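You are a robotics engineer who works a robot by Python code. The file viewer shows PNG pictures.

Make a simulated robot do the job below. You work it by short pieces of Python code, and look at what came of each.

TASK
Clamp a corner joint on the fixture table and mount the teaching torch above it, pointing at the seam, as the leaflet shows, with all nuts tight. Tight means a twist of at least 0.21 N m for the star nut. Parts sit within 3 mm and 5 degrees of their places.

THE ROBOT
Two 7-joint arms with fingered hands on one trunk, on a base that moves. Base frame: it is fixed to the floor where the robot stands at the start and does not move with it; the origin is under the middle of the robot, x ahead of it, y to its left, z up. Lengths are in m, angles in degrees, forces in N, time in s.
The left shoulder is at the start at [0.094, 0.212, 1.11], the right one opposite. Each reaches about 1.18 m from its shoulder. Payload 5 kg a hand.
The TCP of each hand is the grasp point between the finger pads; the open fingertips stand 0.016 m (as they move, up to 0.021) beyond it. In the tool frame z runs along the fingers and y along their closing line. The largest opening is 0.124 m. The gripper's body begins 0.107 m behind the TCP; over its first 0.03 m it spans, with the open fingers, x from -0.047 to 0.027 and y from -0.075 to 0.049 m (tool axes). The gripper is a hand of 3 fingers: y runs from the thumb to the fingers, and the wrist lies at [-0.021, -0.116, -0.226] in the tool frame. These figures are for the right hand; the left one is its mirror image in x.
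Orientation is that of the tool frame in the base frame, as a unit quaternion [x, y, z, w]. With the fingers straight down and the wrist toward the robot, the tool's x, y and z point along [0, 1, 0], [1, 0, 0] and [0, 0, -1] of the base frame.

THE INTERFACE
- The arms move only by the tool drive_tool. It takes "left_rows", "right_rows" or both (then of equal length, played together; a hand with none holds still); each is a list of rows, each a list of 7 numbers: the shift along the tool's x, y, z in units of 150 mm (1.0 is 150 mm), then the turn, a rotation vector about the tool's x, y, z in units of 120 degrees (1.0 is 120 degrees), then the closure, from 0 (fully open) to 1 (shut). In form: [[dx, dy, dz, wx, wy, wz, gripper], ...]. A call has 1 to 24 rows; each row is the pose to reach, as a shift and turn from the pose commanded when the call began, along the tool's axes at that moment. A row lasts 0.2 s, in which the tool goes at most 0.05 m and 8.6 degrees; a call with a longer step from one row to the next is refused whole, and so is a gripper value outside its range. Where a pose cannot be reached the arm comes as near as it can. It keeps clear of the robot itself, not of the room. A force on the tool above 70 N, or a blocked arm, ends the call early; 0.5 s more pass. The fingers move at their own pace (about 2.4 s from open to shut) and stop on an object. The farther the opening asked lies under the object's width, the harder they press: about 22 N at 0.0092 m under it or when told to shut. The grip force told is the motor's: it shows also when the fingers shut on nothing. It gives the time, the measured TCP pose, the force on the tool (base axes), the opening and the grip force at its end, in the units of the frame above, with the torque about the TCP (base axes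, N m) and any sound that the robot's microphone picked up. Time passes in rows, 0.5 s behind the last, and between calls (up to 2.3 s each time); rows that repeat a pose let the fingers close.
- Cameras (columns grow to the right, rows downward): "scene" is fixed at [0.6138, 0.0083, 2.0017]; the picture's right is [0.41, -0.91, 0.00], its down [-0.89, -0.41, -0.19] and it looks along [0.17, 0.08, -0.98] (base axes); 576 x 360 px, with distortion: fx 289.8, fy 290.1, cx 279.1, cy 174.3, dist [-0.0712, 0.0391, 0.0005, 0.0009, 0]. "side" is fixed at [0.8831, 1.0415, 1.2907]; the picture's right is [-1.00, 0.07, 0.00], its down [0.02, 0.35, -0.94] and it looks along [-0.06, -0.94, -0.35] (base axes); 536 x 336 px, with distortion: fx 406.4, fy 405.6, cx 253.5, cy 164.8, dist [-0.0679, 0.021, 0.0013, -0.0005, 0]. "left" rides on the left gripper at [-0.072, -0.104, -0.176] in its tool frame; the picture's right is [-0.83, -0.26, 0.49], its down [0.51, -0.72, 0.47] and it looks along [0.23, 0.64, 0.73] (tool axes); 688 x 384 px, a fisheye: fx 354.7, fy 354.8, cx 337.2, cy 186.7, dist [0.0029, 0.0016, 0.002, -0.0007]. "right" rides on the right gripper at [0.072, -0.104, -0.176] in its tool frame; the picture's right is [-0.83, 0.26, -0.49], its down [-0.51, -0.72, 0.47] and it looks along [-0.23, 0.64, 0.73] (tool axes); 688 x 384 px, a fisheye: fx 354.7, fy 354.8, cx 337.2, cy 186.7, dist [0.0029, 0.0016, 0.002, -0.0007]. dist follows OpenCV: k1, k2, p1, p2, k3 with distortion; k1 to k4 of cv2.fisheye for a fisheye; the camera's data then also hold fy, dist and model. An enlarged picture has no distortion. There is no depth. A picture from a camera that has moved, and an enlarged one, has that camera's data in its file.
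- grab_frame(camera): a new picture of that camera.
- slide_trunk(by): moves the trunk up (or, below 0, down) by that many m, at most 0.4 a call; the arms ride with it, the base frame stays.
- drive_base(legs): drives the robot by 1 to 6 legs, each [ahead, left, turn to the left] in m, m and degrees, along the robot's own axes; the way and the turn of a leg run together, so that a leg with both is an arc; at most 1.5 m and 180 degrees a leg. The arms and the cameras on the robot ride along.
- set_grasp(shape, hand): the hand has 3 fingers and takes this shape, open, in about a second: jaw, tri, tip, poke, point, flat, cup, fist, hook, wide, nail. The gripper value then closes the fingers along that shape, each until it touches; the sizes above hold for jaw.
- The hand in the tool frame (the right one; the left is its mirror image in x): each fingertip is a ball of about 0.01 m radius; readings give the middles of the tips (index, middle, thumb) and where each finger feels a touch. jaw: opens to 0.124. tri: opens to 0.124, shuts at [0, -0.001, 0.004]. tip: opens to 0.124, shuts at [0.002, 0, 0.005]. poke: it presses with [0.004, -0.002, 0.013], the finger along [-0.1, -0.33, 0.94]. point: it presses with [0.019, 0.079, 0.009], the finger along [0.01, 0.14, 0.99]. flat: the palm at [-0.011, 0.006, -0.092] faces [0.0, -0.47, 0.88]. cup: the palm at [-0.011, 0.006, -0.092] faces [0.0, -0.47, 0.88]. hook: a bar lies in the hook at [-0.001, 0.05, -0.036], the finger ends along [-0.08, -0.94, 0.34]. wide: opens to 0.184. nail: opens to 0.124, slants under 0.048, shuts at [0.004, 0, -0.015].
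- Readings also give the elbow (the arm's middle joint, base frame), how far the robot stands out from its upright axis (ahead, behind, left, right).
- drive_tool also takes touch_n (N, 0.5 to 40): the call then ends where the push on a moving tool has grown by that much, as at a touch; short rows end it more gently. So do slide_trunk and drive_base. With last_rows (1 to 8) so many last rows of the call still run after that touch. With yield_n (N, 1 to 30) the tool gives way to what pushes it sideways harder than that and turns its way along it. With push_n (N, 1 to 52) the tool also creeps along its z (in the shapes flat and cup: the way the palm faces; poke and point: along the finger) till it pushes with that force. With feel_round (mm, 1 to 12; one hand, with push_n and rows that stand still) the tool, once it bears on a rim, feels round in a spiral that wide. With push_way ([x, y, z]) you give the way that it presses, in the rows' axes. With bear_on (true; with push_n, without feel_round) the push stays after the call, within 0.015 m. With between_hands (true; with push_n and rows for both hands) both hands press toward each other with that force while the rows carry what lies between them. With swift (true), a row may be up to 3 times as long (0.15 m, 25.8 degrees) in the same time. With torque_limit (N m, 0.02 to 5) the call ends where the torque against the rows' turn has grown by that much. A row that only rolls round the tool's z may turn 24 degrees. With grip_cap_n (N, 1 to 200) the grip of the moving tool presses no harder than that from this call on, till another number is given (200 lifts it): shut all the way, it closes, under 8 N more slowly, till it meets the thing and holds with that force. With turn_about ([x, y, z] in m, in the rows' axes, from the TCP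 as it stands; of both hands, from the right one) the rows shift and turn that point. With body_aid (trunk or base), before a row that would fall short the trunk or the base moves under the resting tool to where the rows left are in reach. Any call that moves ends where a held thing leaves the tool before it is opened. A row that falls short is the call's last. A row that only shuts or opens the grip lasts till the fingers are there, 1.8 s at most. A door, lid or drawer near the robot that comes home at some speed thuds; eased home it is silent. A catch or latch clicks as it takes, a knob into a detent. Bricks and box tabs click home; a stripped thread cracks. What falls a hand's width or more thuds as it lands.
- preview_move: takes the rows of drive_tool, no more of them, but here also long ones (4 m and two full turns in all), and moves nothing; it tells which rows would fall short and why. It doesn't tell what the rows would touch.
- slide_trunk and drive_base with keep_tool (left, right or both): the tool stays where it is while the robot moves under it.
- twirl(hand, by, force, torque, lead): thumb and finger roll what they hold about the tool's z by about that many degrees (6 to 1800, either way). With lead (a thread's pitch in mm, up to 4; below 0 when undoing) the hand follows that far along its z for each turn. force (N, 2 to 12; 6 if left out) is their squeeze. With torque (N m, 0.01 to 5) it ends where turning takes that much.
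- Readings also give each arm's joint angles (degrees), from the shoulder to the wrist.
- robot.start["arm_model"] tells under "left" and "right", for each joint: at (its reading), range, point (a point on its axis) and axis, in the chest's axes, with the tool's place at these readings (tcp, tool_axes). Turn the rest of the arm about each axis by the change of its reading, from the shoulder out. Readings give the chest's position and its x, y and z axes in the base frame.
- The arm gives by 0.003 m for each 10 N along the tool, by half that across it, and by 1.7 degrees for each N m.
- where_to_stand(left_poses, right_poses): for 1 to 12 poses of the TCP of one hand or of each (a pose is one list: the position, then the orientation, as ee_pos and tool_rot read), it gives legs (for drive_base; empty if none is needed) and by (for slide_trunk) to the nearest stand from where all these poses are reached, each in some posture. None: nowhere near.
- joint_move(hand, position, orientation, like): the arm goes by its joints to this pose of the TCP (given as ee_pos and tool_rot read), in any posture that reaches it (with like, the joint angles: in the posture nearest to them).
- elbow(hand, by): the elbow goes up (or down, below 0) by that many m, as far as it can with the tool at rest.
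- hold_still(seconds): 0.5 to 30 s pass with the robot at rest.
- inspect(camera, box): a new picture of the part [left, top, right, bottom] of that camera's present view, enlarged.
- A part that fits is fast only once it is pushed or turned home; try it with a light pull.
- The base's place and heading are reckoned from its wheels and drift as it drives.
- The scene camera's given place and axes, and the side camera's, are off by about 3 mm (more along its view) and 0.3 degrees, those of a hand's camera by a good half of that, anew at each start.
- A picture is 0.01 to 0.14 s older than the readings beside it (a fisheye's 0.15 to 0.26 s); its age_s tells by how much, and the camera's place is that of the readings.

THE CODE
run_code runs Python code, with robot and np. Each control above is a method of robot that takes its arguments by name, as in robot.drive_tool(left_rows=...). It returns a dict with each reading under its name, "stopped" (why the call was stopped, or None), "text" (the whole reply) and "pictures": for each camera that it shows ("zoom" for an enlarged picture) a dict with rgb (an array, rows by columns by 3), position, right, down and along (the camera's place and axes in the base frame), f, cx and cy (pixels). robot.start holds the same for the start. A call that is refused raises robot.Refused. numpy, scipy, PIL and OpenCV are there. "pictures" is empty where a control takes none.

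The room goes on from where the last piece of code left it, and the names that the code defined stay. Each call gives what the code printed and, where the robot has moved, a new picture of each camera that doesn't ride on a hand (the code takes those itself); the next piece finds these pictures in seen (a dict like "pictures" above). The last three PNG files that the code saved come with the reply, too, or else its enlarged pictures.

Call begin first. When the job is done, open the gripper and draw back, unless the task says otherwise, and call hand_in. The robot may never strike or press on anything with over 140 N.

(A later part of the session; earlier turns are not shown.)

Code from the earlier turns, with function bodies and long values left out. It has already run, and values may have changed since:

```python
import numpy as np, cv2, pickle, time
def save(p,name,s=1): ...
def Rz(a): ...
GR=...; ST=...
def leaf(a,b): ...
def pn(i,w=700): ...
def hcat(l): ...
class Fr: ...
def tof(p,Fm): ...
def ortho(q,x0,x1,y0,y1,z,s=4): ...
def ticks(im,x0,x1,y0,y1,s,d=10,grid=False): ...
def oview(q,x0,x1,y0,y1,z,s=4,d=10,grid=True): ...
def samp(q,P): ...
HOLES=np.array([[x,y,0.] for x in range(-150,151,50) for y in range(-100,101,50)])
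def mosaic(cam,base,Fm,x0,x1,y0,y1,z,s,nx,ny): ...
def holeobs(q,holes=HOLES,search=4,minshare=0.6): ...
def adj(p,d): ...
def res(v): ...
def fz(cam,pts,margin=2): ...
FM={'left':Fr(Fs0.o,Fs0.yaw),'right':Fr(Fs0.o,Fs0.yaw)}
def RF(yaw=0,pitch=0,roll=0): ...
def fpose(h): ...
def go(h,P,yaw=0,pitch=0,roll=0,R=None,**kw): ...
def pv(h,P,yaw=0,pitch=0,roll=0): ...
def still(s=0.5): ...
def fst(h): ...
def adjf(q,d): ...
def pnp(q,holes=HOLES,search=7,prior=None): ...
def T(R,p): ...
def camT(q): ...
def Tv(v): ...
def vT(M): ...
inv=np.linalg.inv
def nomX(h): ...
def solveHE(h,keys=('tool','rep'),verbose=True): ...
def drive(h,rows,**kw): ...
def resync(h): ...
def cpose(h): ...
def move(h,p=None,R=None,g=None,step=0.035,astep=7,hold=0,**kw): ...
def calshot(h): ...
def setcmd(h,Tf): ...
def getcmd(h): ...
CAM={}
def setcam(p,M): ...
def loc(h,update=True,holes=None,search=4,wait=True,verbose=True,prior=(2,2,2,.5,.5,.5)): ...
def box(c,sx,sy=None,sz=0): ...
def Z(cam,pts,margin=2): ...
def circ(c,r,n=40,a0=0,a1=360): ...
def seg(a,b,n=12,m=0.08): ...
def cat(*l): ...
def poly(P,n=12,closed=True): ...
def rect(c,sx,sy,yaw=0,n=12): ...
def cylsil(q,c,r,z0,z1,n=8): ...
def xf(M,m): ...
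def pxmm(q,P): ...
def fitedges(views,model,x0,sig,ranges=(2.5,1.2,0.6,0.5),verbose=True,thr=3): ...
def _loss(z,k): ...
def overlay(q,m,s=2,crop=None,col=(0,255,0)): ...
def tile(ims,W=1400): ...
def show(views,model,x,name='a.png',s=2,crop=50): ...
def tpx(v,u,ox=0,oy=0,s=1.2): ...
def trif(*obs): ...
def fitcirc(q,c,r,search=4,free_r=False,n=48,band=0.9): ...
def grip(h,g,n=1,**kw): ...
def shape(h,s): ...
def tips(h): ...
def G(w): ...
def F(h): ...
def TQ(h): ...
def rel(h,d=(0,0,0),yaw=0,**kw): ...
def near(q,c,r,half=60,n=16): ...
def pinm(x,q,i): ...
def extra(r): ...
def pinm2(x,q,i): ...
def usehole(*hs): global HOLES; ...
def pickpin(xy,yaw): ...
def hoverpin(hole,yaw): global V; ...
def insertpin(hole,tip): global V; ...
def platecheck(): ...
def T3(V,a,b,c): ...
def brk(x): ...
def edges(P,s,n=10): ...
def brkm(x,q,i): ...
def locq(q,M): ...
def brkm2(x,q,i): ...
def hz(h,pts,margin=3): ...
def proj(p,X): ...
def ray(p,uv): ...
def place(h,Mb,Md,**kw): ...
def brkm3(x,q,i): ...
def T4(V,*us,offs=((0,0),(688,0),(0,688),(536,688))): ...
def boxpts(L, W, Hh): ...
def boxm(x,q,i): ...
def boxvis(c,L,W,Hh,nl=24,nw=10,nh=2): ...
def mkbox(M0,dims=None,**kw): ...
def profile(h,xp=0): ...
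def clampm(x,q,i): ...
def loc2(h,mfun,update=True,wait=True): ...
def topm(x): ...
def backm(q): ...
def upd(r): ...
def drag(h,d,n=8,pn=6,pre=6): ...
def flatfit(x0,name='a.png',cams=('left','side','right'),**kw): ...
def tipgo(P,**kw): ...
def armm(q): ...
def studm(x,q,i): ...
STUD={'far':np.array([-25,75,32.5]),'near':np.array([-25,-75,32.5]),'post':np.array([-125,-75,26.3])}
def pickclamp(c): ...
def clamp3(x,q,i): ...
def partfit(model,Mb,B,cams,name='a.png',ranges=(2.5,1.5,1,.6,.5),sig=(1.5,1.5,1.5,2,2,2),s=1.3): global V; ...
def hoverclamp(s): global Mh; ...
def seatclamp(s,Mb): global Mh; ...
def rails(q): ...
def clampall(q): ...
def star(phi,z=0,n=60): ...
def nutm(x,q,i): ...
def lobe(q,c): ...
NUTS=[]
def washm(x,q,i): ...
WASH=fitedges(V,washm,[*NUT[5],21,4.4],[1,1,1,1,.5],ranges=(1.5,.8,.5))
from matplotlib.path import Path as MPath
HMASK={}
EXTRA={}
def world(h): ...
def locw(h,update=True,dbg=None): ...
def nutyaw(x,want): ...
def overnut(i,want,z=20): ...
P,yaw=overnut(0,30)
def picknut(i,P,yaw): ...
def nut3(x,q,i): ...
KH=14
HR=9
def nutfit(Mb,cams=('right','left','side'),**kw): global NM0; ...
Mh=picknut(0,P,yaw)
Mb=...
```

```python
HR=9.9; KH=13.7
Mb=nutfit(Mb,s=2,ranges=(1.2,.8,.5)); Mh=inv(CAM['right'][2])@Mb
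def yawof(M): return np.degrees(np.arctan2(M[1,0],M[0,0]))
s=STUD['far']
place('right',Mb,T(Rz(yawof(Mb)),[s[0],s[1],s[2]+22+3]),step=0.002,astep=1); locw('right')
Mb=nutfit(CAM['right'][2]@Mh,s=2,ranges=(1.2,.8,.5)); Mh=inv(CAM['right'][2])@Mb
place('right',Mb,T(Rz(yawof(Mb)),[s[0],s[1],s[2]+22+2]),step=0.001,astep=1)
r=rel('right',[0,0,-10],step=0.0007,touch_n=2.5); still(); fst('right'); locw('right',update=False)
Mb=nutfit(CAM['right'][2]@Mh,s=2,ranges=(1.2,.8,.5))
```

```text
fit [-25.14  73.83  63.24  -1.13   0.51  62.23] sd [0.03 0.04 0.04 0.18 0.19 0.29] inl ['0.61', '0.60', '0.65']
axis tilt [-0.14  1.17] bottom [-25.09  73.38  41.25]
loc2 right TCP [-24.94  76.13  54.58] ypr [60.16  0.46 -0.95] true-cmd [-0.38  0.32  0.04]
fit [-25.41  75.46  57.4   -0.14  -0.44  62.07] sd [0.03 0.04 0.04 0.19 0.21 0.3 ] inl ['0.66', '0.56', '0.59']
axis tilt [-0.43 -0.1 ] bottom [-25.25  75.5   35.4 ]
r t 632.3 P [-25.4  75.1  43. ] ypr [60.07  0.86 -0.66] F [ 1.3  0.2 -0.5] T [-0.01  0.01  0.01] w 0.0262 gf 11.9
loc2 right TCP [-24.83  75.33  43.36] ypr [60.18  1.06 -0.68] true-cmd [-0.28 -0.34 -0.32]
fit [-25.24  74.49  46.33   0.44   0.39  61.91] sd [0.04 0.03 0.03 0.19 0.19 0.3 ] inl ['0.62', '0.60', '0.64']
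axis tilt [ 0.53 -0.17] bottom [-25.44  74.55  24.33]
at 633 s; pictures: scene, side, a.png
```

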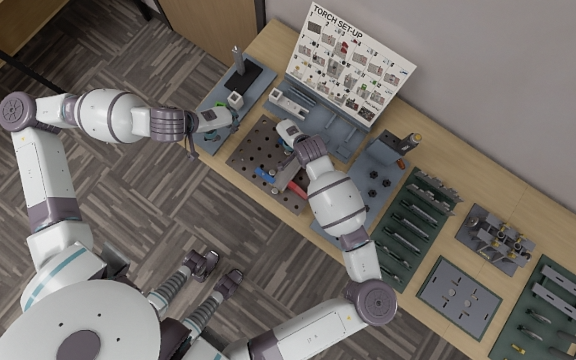

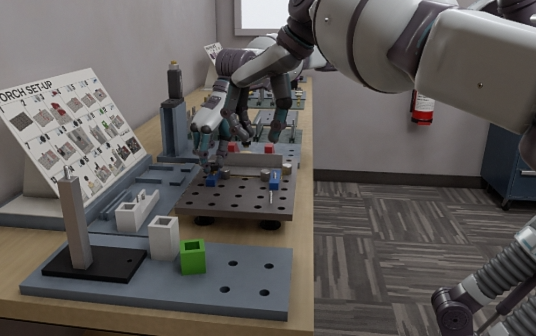

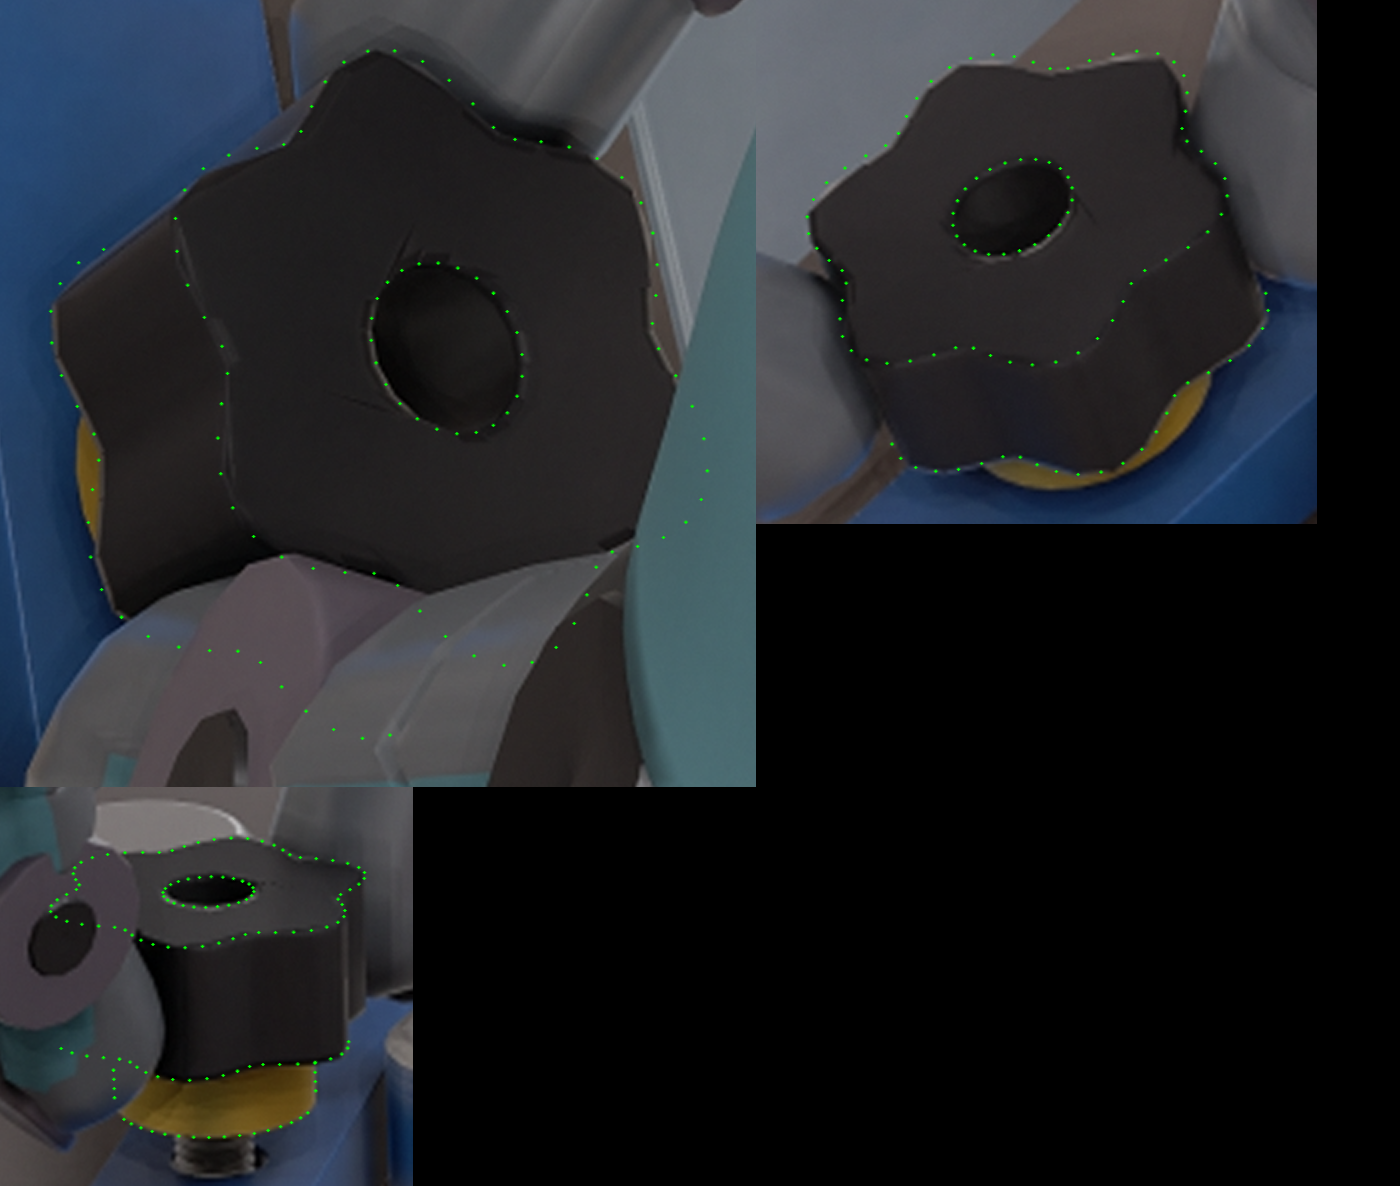

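```python
Mh=inv(CAM['right'][2])@Mb
r=rel('right',[0.2,0.3,-6],step=0.0005,touch_n=2.5); still(); fst('right'); print(ST.get('right_touch')); locw('right',update=False)
Mb=nutfit(CAM['right'][2]@Mh,s=2,ranges=(1.2,.8,.5))
```

```text
STOP stopped in row 7 (right hand): the force on the tool changed by as much as was asked; the commanded pose now lies on the row's line, as far along as the tool got
r t 635.2 P [-24.6  76.3  40.6] ypr [60.07  0.86 -0.66] F [ 0.2  1.9 -1.1] T [ 0.   -0.01 -0.01] w 0.0261 gf 11.8
[[0.0011, 0.0149, 0.0043], None, [-0.0006, -0.0165, 0.0036]]
loc2 right TCP [-24.51  75.8   40.55] ypr [60.16  0.99 -0.65] true-cmd [ 0.1  -0.54 -0.09]
fit [-24.98  75.15  43.37  -0.06   1.42  62.24] sd [0.03 0.04 0.03 0.17 0.19 0.27] inl ['0.59', '0.62', '0.60']
axis tilt [1.13 0.74] bottom [-25.41  74.87  21.38]
at 636 s; pictures: scene, side, a.png
```

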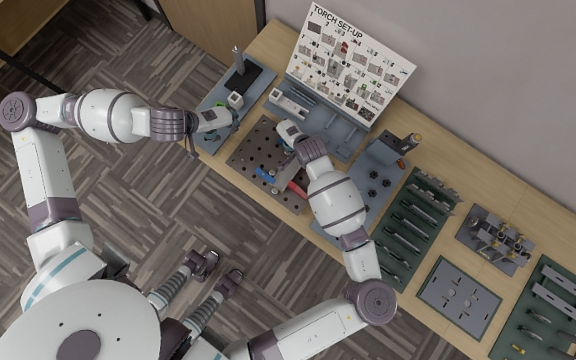

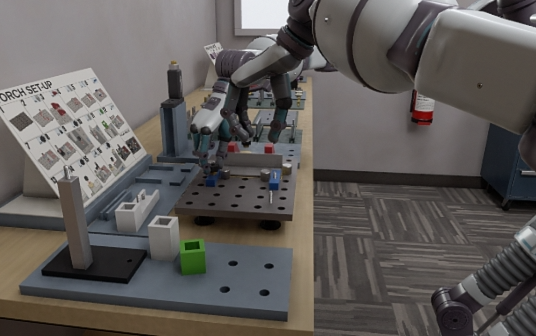

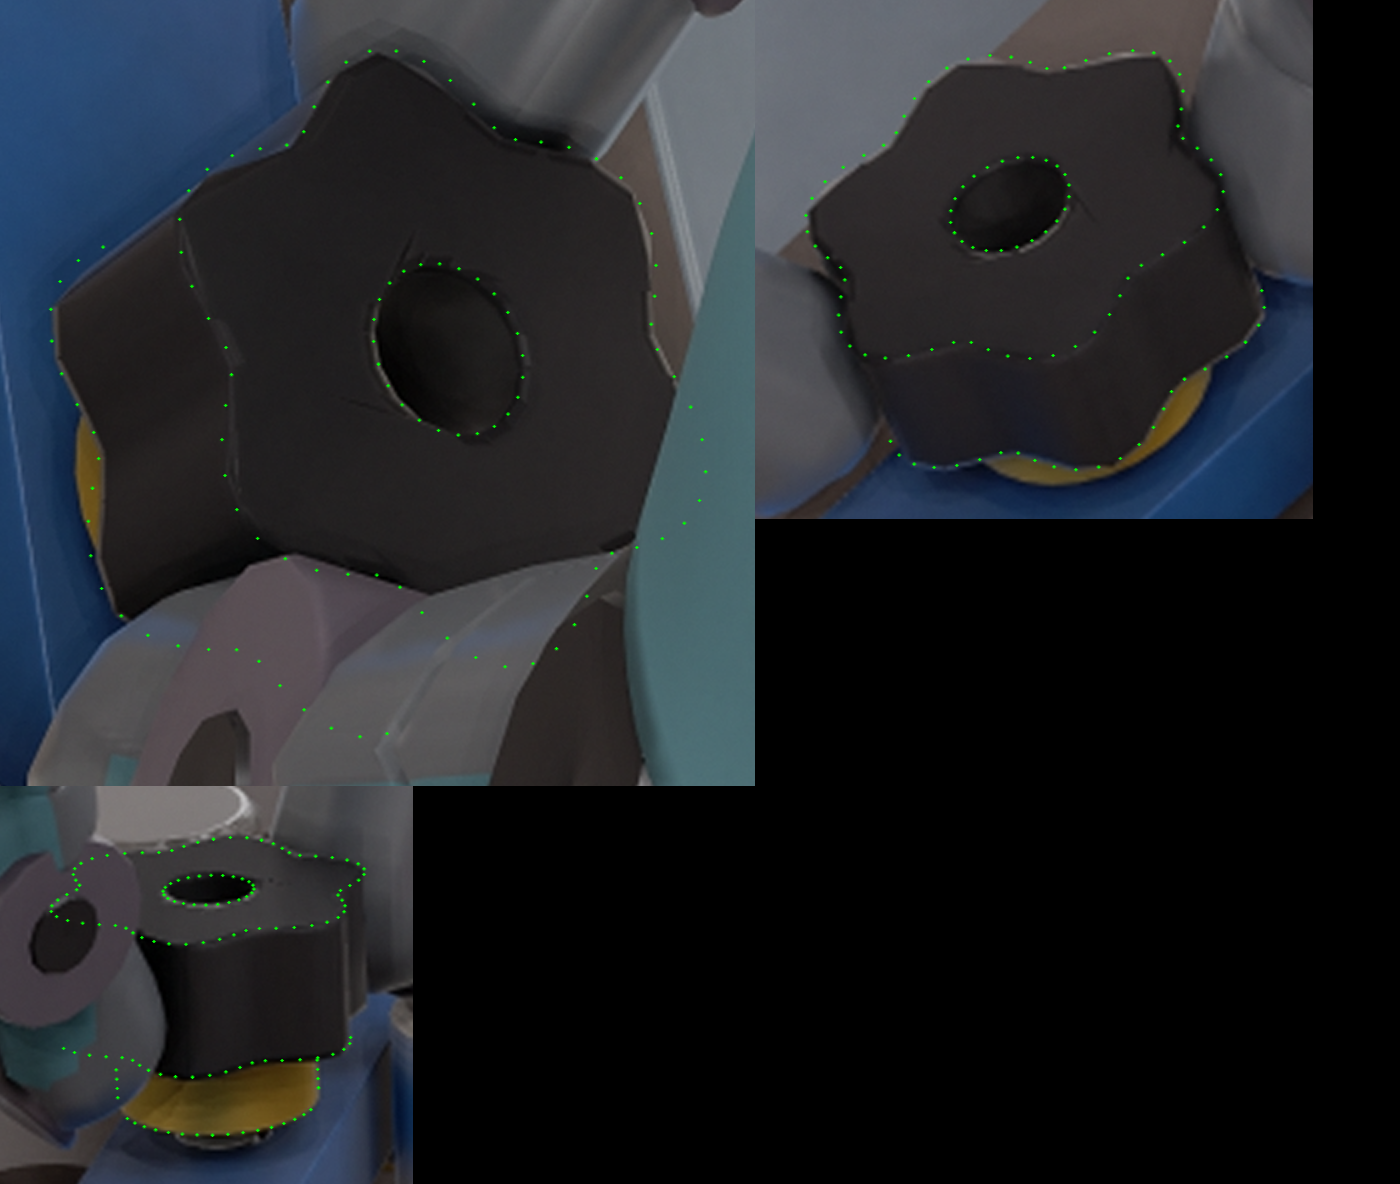

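```python
drive('right',[[0,0,0,0,0,0,G(w)] for w in (28,31,34,38,42)]); locw('right'); rel('right',[0,0,25],step=0.006)
go('right',[s[0],s[1],66],-15); locw('right'); print(ST['right_joint angles'])
Mb=nutfit(T(Rz(62),[s[0],s[1],43]),s=2,ranges=(2,1.2,.8,.5))
```

```text
loc2 right TCP [-24.49  75.73  40.62] ypr [60.17  1.02 -0.64] true-cmd [ 0.12 -0.62 -0.02]
loc2 right TCP [-24.51  74.69  65.95] ypr [-15.13   0.01  -0.09] true-cmd [ 0.49 -0.31 -0.05]
[112.6, 25.8, -87.3, 102.9, 48.4, -92.5, 90.5]
fit [-24.97  74.8   43.47   0.78   1.22  62.42] sd [0.04 0.03 0.03 0.14 0.16 0.25] inl ['0.68', '0.39', '0.77']
axis tilt [ 1.37 -0.03] bottom [-25.49  74.81  21.48]
at 643 s; pictures: scene, side, a.png
```

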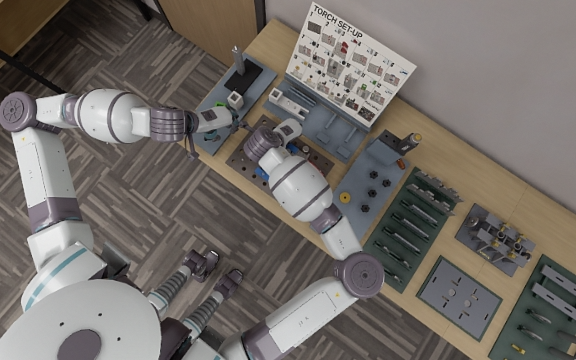

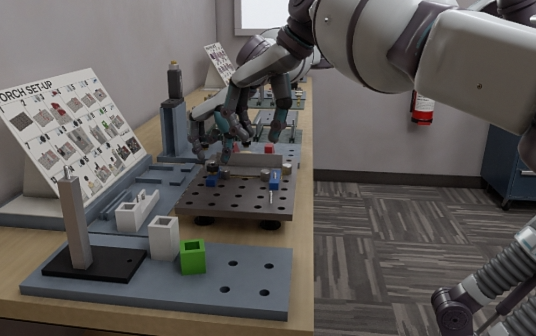

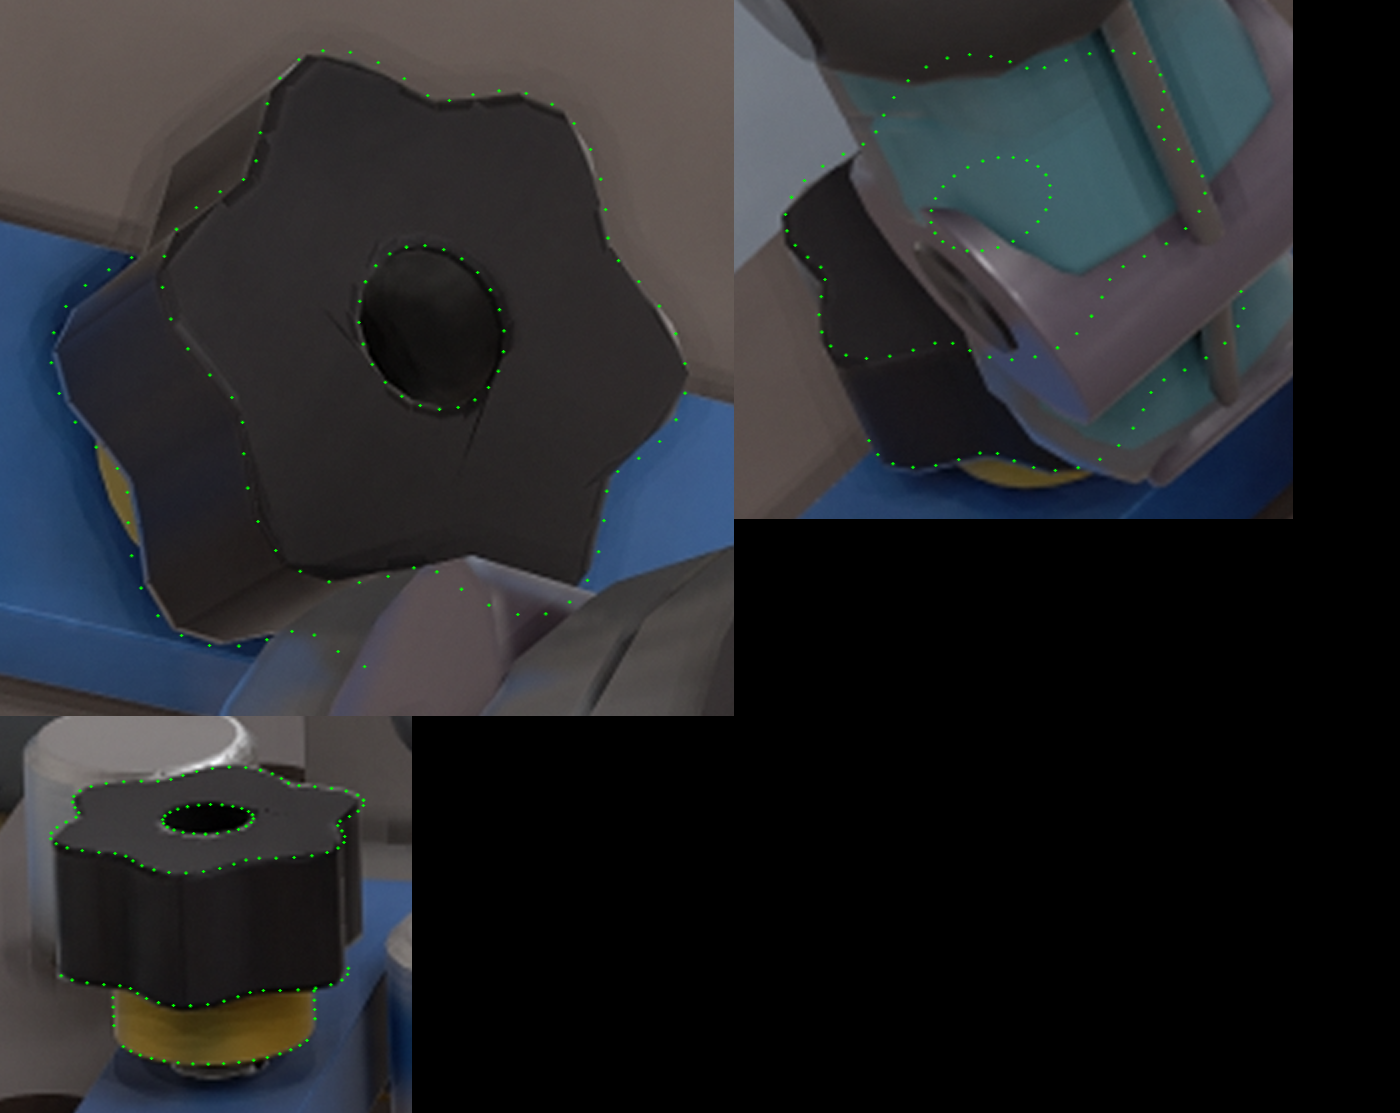

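```python
go('right',np.array([s[0],s[1],41.2])-RF(-15)@np.array([0.5,-0.3,0]),-15,step=0.005,touch_n=3); locw('right')
r=upd(robot.twirl(hand='right',by=360,force=6,torque=0.12,lead=1.25)); print(r['stopped'],extra(r)); fst('right'); print(tips('right'))
GR['right']=G(ST['right_grip_width']*1000); resync('right'); locw('right')
def nutz(z,cams=('right','side'),name='a.png'):
    c=np.array([s[0],s[1],z]); V=[Z(k,box(c-[0,0,12],22,22,18)) for k in cams]
    ph=lobe(V[0],c); global NM0; NM0=T(Rz(ph),c)
    m=lambda x,q,i:nut3(np.r_[x[:3],0,0,x[3]],q,i)
    x=fitedges(V,m,[*c,ph],[.3,.3,2,4],ranges=(2,1.2,.8,.5)); show(V,m,x,name,s=2); return x
x=nutz(42.3)
```

```text
loc2 right TCP [-25.35  75.15  41.01] ypr [-15.04  -0.    -0.11] true-cmd [-0.91 -0.01 -0.19]
None {'fingers rolled': 358.0, 'strokes': 10}
r t 667.7 P [-25.4  76.1  40.1] ypr [-15.11  -0.12  -0.19] F [ 0.9 -0.3 -0.2] T [-0.01  0.03 -0.02] w 0.0273 gf 0.1
[[11.3, 25.2, 5.6], [-11.9, -3.2, -62.2], [-9.7, -26.2, 3.3]]
loc2 right TCP [-25.04  75.55  39.22] ypr [-15.06  -0.06  -0.26] true-cmd [ 0.34 -0.53 -0.93]
fit [-24.89  74.91  41.7   10.47] sd [0.05 0.03 0.04 0.28] inl ['0.65', '0.77']
at 668 s; pictures: scene, side, a.png
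```

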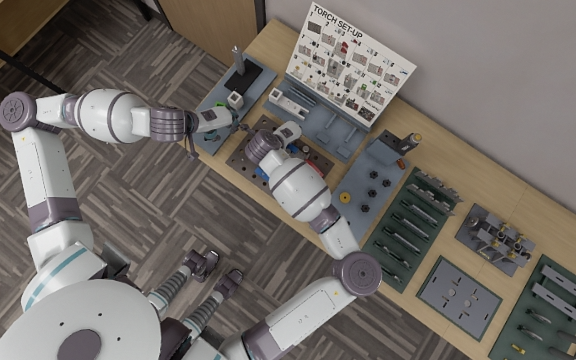

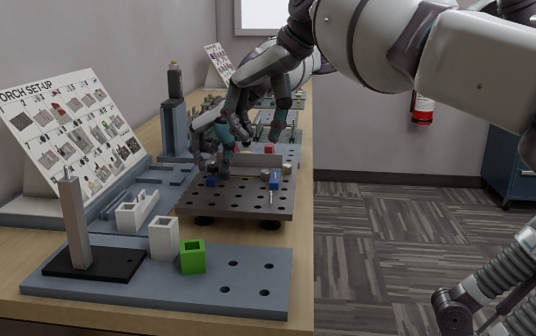

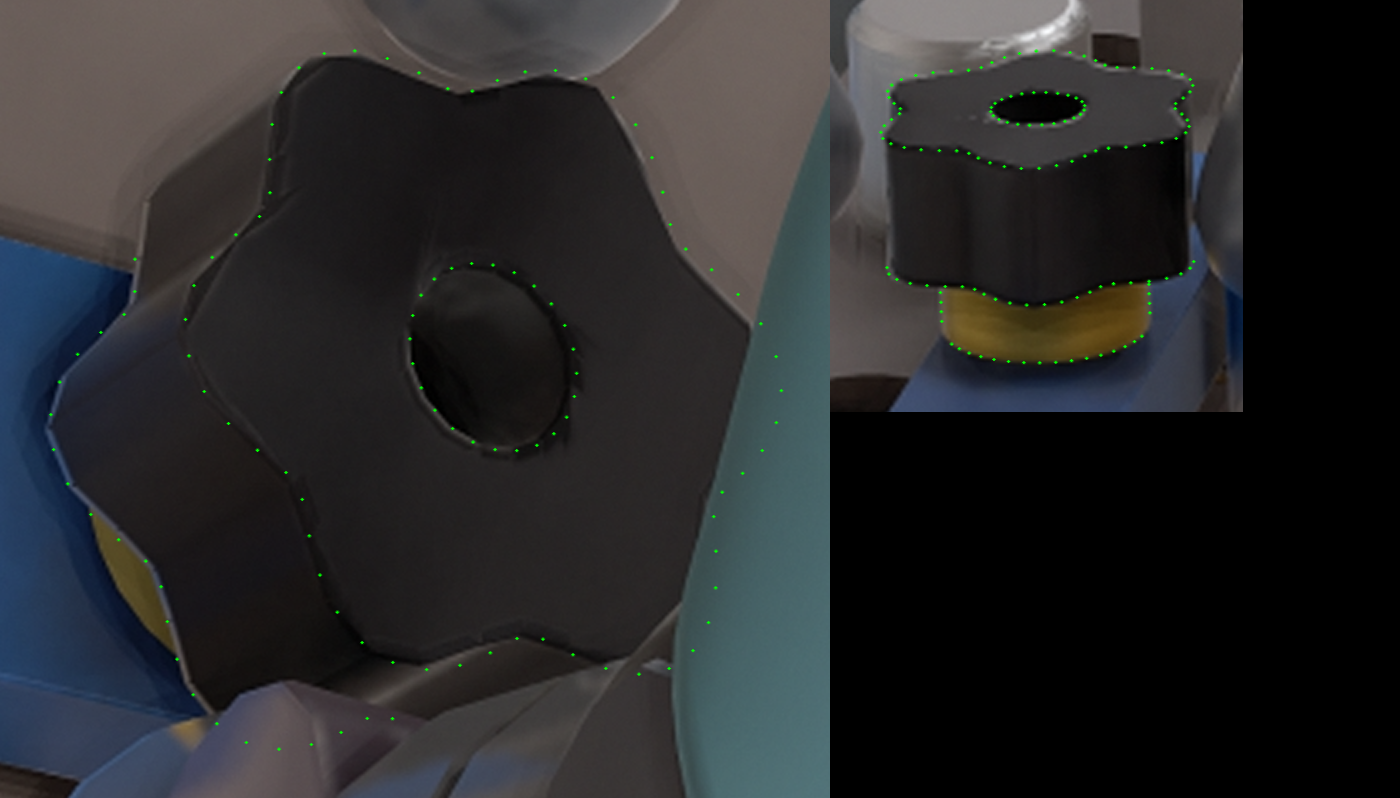

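```python
r=upd(robot.twirl(hand='right',by=720,force=6,torque=0.12,lead=1.5)); print(r['stopped'],extra(r)); fst('right'); print(tips('right'))
GR['right']=G(ST['right_grip_width']*1000); resync('right'); locw('right'); x=nutz(40.3)
```

```text
the twist at the wrist rose to the torque asked for {'fingers rolled': 486.0, 'strokes': 14}
r t 711.1 P [-24.3  76.3  36.9] ypr [-33.43  -0.41   0.79] F [-0.6  0.1 -1. ] T [0.04 0.01 0.02] w 0.0372 gf 0.0
[[1.3, 28.2, 4.3], [-13.7, -4.8, -56.8], [0.1, -29.2, 4.3]]
loc2 right TCP [-24.94  76.2   37.42] ypr [-33.44  -0.45   0.83] true-cmd [-0.64 -0.1   0.47]
fit [-24.95  74.87  39.66  56.2 ] sd [0.06 0.04 0.04 0.31] inl ['0.58', '0.67']
at 712 s; pictures: scene, side, a.png
```

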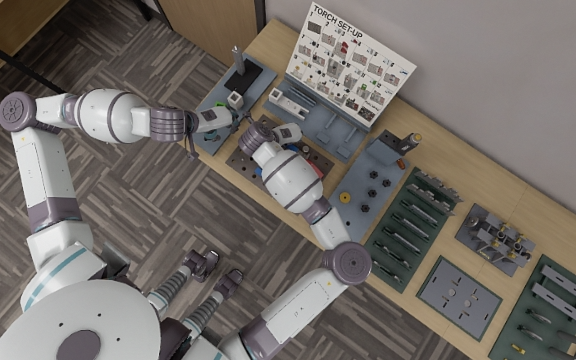

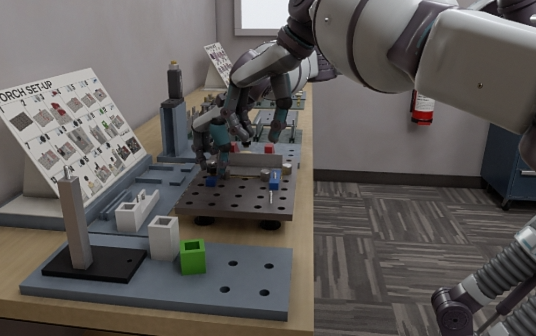

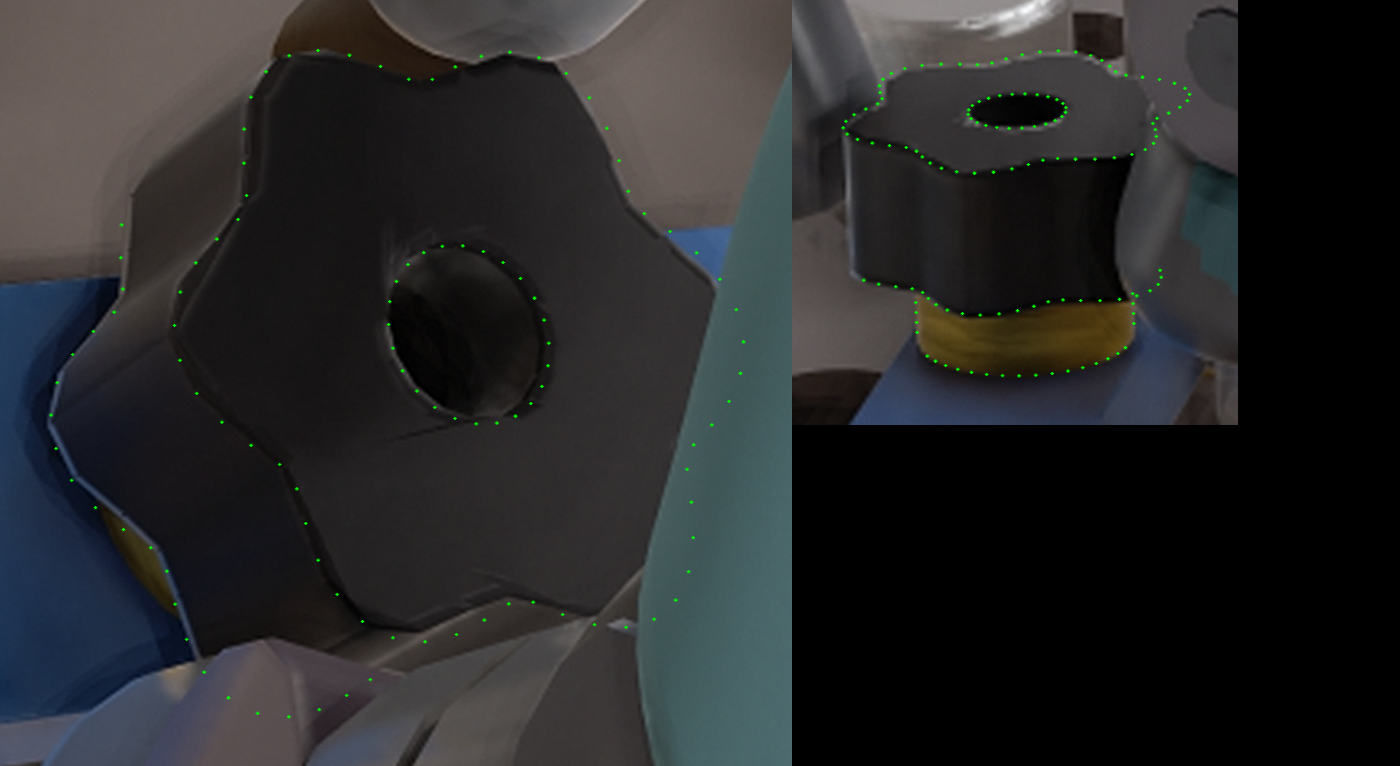

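```python
def tz(h,n=4):
    v=[]
    for i in range(n): still(); v.append(TQ(h)[2])
    return float(np.mean(v))
def tighten(h,c,target=0.29,maxdeg=45,stepd=2.5,t0=0):
    turned=0; t=tz(h,2)-t0
    while turned<maxdeg:
        d=stepd if t<target-0.07 else stepd/2
        M=getcmd(h); Mn=T(np.eye(3),[c[0],c[1],0])@T(Rz(-d),[0,0,0])@T(np.eye(3),[-c[0],-c[1],0])@M
        r=go(h,Mn[:3,3],R=Mn[:3,:3],astep=1); turned+=d; t=tz(h,3)-t0
        print('turned',turned,'Tz %.3f'%t,'F',np.round(np.array(ST[h+'_mean force'])@FM[h].R,1),'w',ST[h+'_grip_width'],ST[h+'_grasp_force'],extra(r).get('sound',''))
        if r['stopped']: break
        if abs(t)>=target:
            t=tz(h,6)-t0
            if abs(t)>=target-0.015: break
    return t
grip('right',G(42)); rel('right',[0,0,3],step=0.003); go('right',np.array([s[0],s[1],37.7])-RF(-5)@np.array([0.5,-0.3,0]),-5,astep=4); locw('right')
go('right',np.array([s[0],s[1],37.7])-RF(-5)@np.array([0.5,-0.3,0]),-5); t0=tz('right',6); print('zero',t0)
grip('right',1,4,grip_cap_n=200); still(); fst('right'); print(ST.get('right_touch'))
t=tighten('right',s,t0=t0,maxdeg=30); print(t); locw('right',update=False); x=nutz(39.7)
```

```text
loc2 right TCP [-24.32  74.81  37.2 ] ypr [-5.09  0.21 -0.2 ] true-cmd [ 0.16 -0.44 -0.5 ]
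zero -0.008333333333333333
r t 721.6 P [-23.1  76.5  37.2] ypr [-5.39  0.02 -0.16] F [1.7 1.1 0.2] T [ 0.01 -0.01 -0.1 ] w 0.0246 gf 21.6
[[0.0028, 0.0148, 0.0047], None, [0.0008, -0.0158, 0.0026]]
turned 2.5 Tz -0.015 F [ 0.1  0.2 -0.1] w 0.0245 21.8 
turned 5.0 Tz 0.058 F [1.6 2.2 0.1] w 0.0246 22.0 
turned 7.5 Tz 0.155 F [ 0.7 -0.   0.2] w 0.0233 22.0 
turned 10.0 Tz 0.255 F [-0.2 -0.1  0.2] w 0.0237 22.0 
turned 11.25 Tz 0.345 F [0.1 0.5 0.4] w 0.0241 22.5 
0.3366666666666667
loc2 right TCP [-23.69  75.51  37.94] ypr [-15.52  -0.01   0.09] true-cmd [0.75 0.36 0.24]
fit [-24.83  74.93  39.7   53.29] sd [0.05 0.04 0.04 0.31] inl ['0.58', '0.63']
at 738 s; pictures: scene, side, a.png
```

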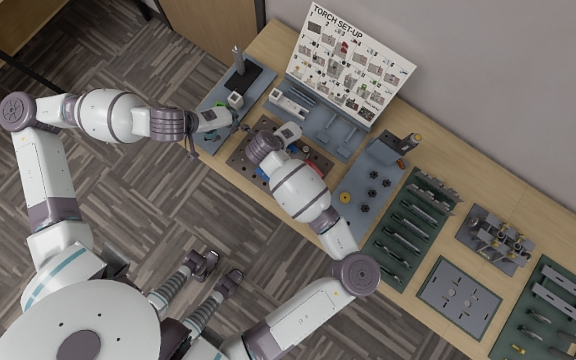

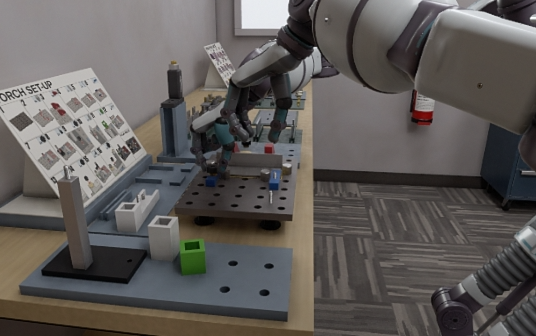

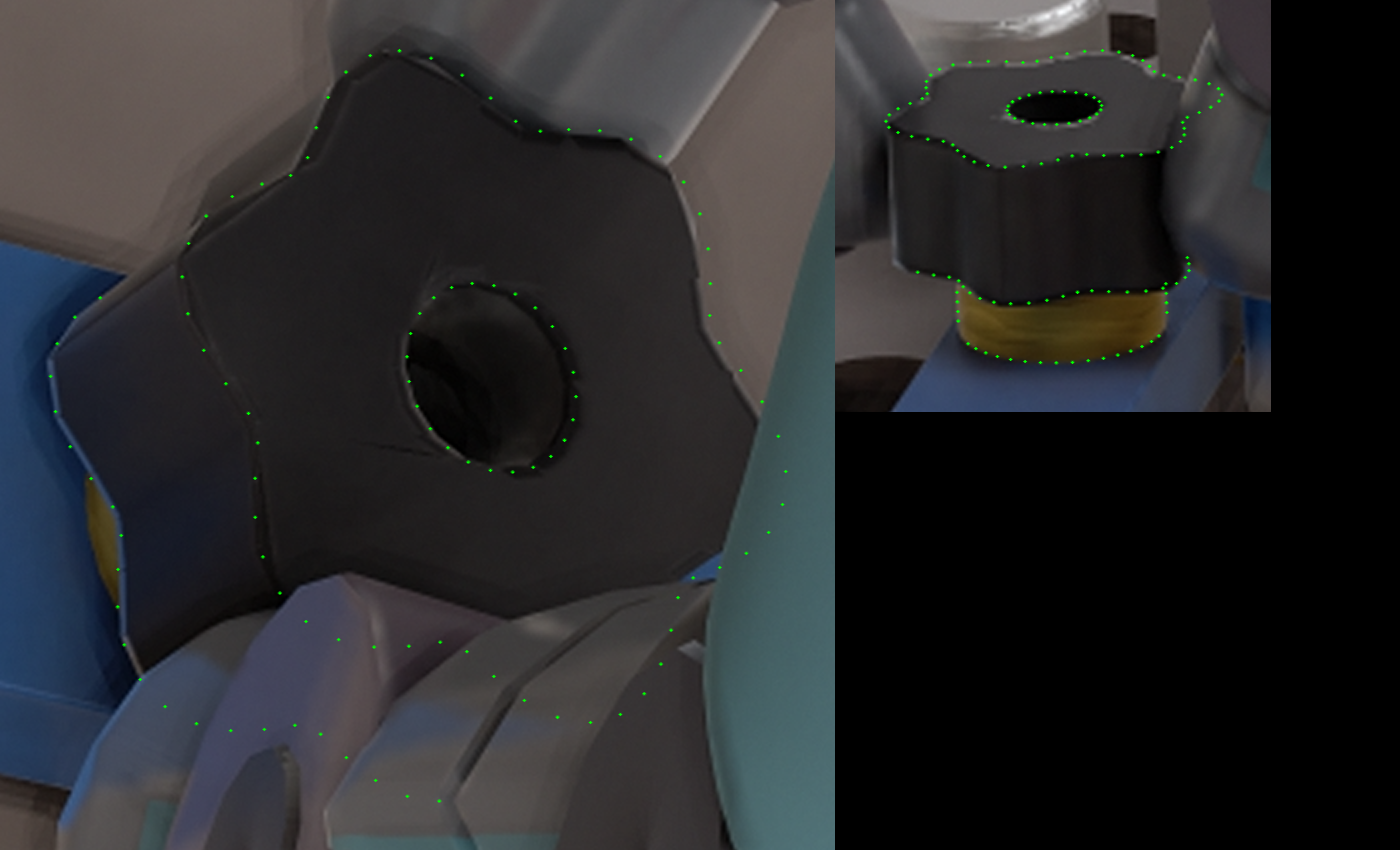

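```python
_upd=upd
def upd(r):
    for k in r:
        if any(w in k.lower() for w in('sound','hear','mic','noise')): print('SOUND',k,r[k])
    return _upd(r)
def letgo(h,w0,w1,up=30):
    drive(h,[[0,0,0,0,0,0,G(w)] for w in np.linspace(w0,w1,5)]); still(); resync(h); rel(h,[0,0,up],step=0.006)
letgo('right',26,42); rel('right',[0,0,65],step=0.02); locw('right')
def dropnut(s,yaw,zc,cams=('right','left','side')):
    global Mh
    h='right'; go(h,[s[0],s[1],zc],yaw,step=0.025); locw(h); go(h,[s[0],s[1],s[2]+28],yaw,step=0.012); locw(h); locw('left')
    Mb=nutfit(CAM[h][2]@Mh,cams,s=2); Mh=inv(CAM[h][2])@Mb
    place(h,Mb,T(Rz(yawof(Mb)),[s[0],s[1],s[2]+22+3]),step=0.002,astep=1); locw(h)
    Mb=nutfit(CAM[h][2]@Mh,cams,s=2,ranges=(1.2,.8,.5)); Mh=inv(CAM[h][2])@Mb
    place(h,Mb,T(Rz(yawof(Mb)),[s[0],s[1],s[2]+22+2]),step=0.001,astep=1)
    r=rel(h,[0,0,-15],step=0.0007,touch_n=2.5); still(); fst(h); locw(h,update=False)
    return nutfit(CAM[h][2]@Mh,cams,s=2,ranges=(1.2,.8,.5))
P,yaw=overnut(1,30); Mh=picknut(1,P,yaw)
s=STUD['near']
if Mh is not None: Mb=dropnut(s,35,125)
```

```text
loc2 right TCP [-24.02  75.49 133.24] ypr [-16.05   0.06   0.14] true-cmd [-0.06  0.34 -0.31]
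loc2 right TCP [370.65  54.31 120.38] ypr [33.6  -0.13  0.07] true-cmd [-0.17  0.56  0.38]
loc2 right TCP [371.22  53.18  19.86] ypr [34.11 -0.05  0.25] true-cmd [ 0.39 -0.57 -0.14]
r t 754.8 P [370.5  54.2 -14.9] ypr [34.29 -0.16  0.03] F [-0.2  0.1  0.3] T [ 0.01  0.   -0.03] w 0.0247 gf 11.9
[[0.0011, 0.0135, 0.0046], None, [-0.0002, -0.0176, 0.003]] [[1.5, 19.7, 5.1], [-11.9, -4.0, -71.0], [0.2, -25.2, 3.4]]
r t 757.8 P [369.4  53.1 126.2] ypr [34.29 -0.1  -0.06] F [ 0.6  0.  -0.7] T [-0.    0.02 -0.01] w 0.0247 gf 11.8
loc2 right TCP [-24.63 -77.68 123.56] ypr [35.04 -0.22 -0.12] true-cmd [ 0.37 -2.68 -1.44]
loc2 right TCP [-25.65 -75.09  60.34] ypr [35.08  0.27 -0.13] true-cmd [-0.65 -0.09 -0.16]
loc2 left TCP [-190.68  -58.28  173.92] ypr [-15.47  -0.38   0.2 ] true-cmd [-0.03 -0.31  0.2 ]
fit [-26.22 -75.65  62.11  -2.45   0.04  33.54] sd [0.03 0.03 0.03 0.16 0.15 0.19] inl ['0.63', '0.56', '0.73']
axis tilt [-0.66  2.32] bottom [-25.97 -76.54  40.13]
loc2 right TCP [-24.39 -73.68  55.53] ypr [35.09  2.56 -0.81] true-cmd [ 0.06  0.69 -0.22]
fit [-24.36 -74.49  57.28   0.63   0.04  34.1 ] sd [0.04 0.03 0.03 0.18 0.17 0.22] inl ['0.57', '0.61', '0.75']
axis tilt [ 0.22 -0.58] bottom [-24.44 -74.26  35.28]
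STOP stopped in row 22 (right hand): the force on the tool changed by as much as was asked; the commanded pose now lies on the row's line, as far along as the tool got
r t 772.7 P [-24.9 -73.9  41.4] ypr [35.07  2.12 -0.94] F [ 0.1 -0.3  0.8] T [-0.05 -0.05 -0.03] w 0.0225 gf 12.0
loc2 right TCP [-24.67 -74.05  41.65] ypr [35.1   1.98 -0.84] true-cmd [ 0.24 -0.13  0.2 ]
fit [-24.67 -74.89  43.43  -0.66   0.46  33.01] sd [0.03 0.03 0.03 0.14 0.16 0.23] inl ['0.62', '0.50', '0.74']
axis tilt [0.25 0.75] bottom [-24.77 -75.18  21.43]
at 773 s; pictures: scene, side, b.png, a.png
```

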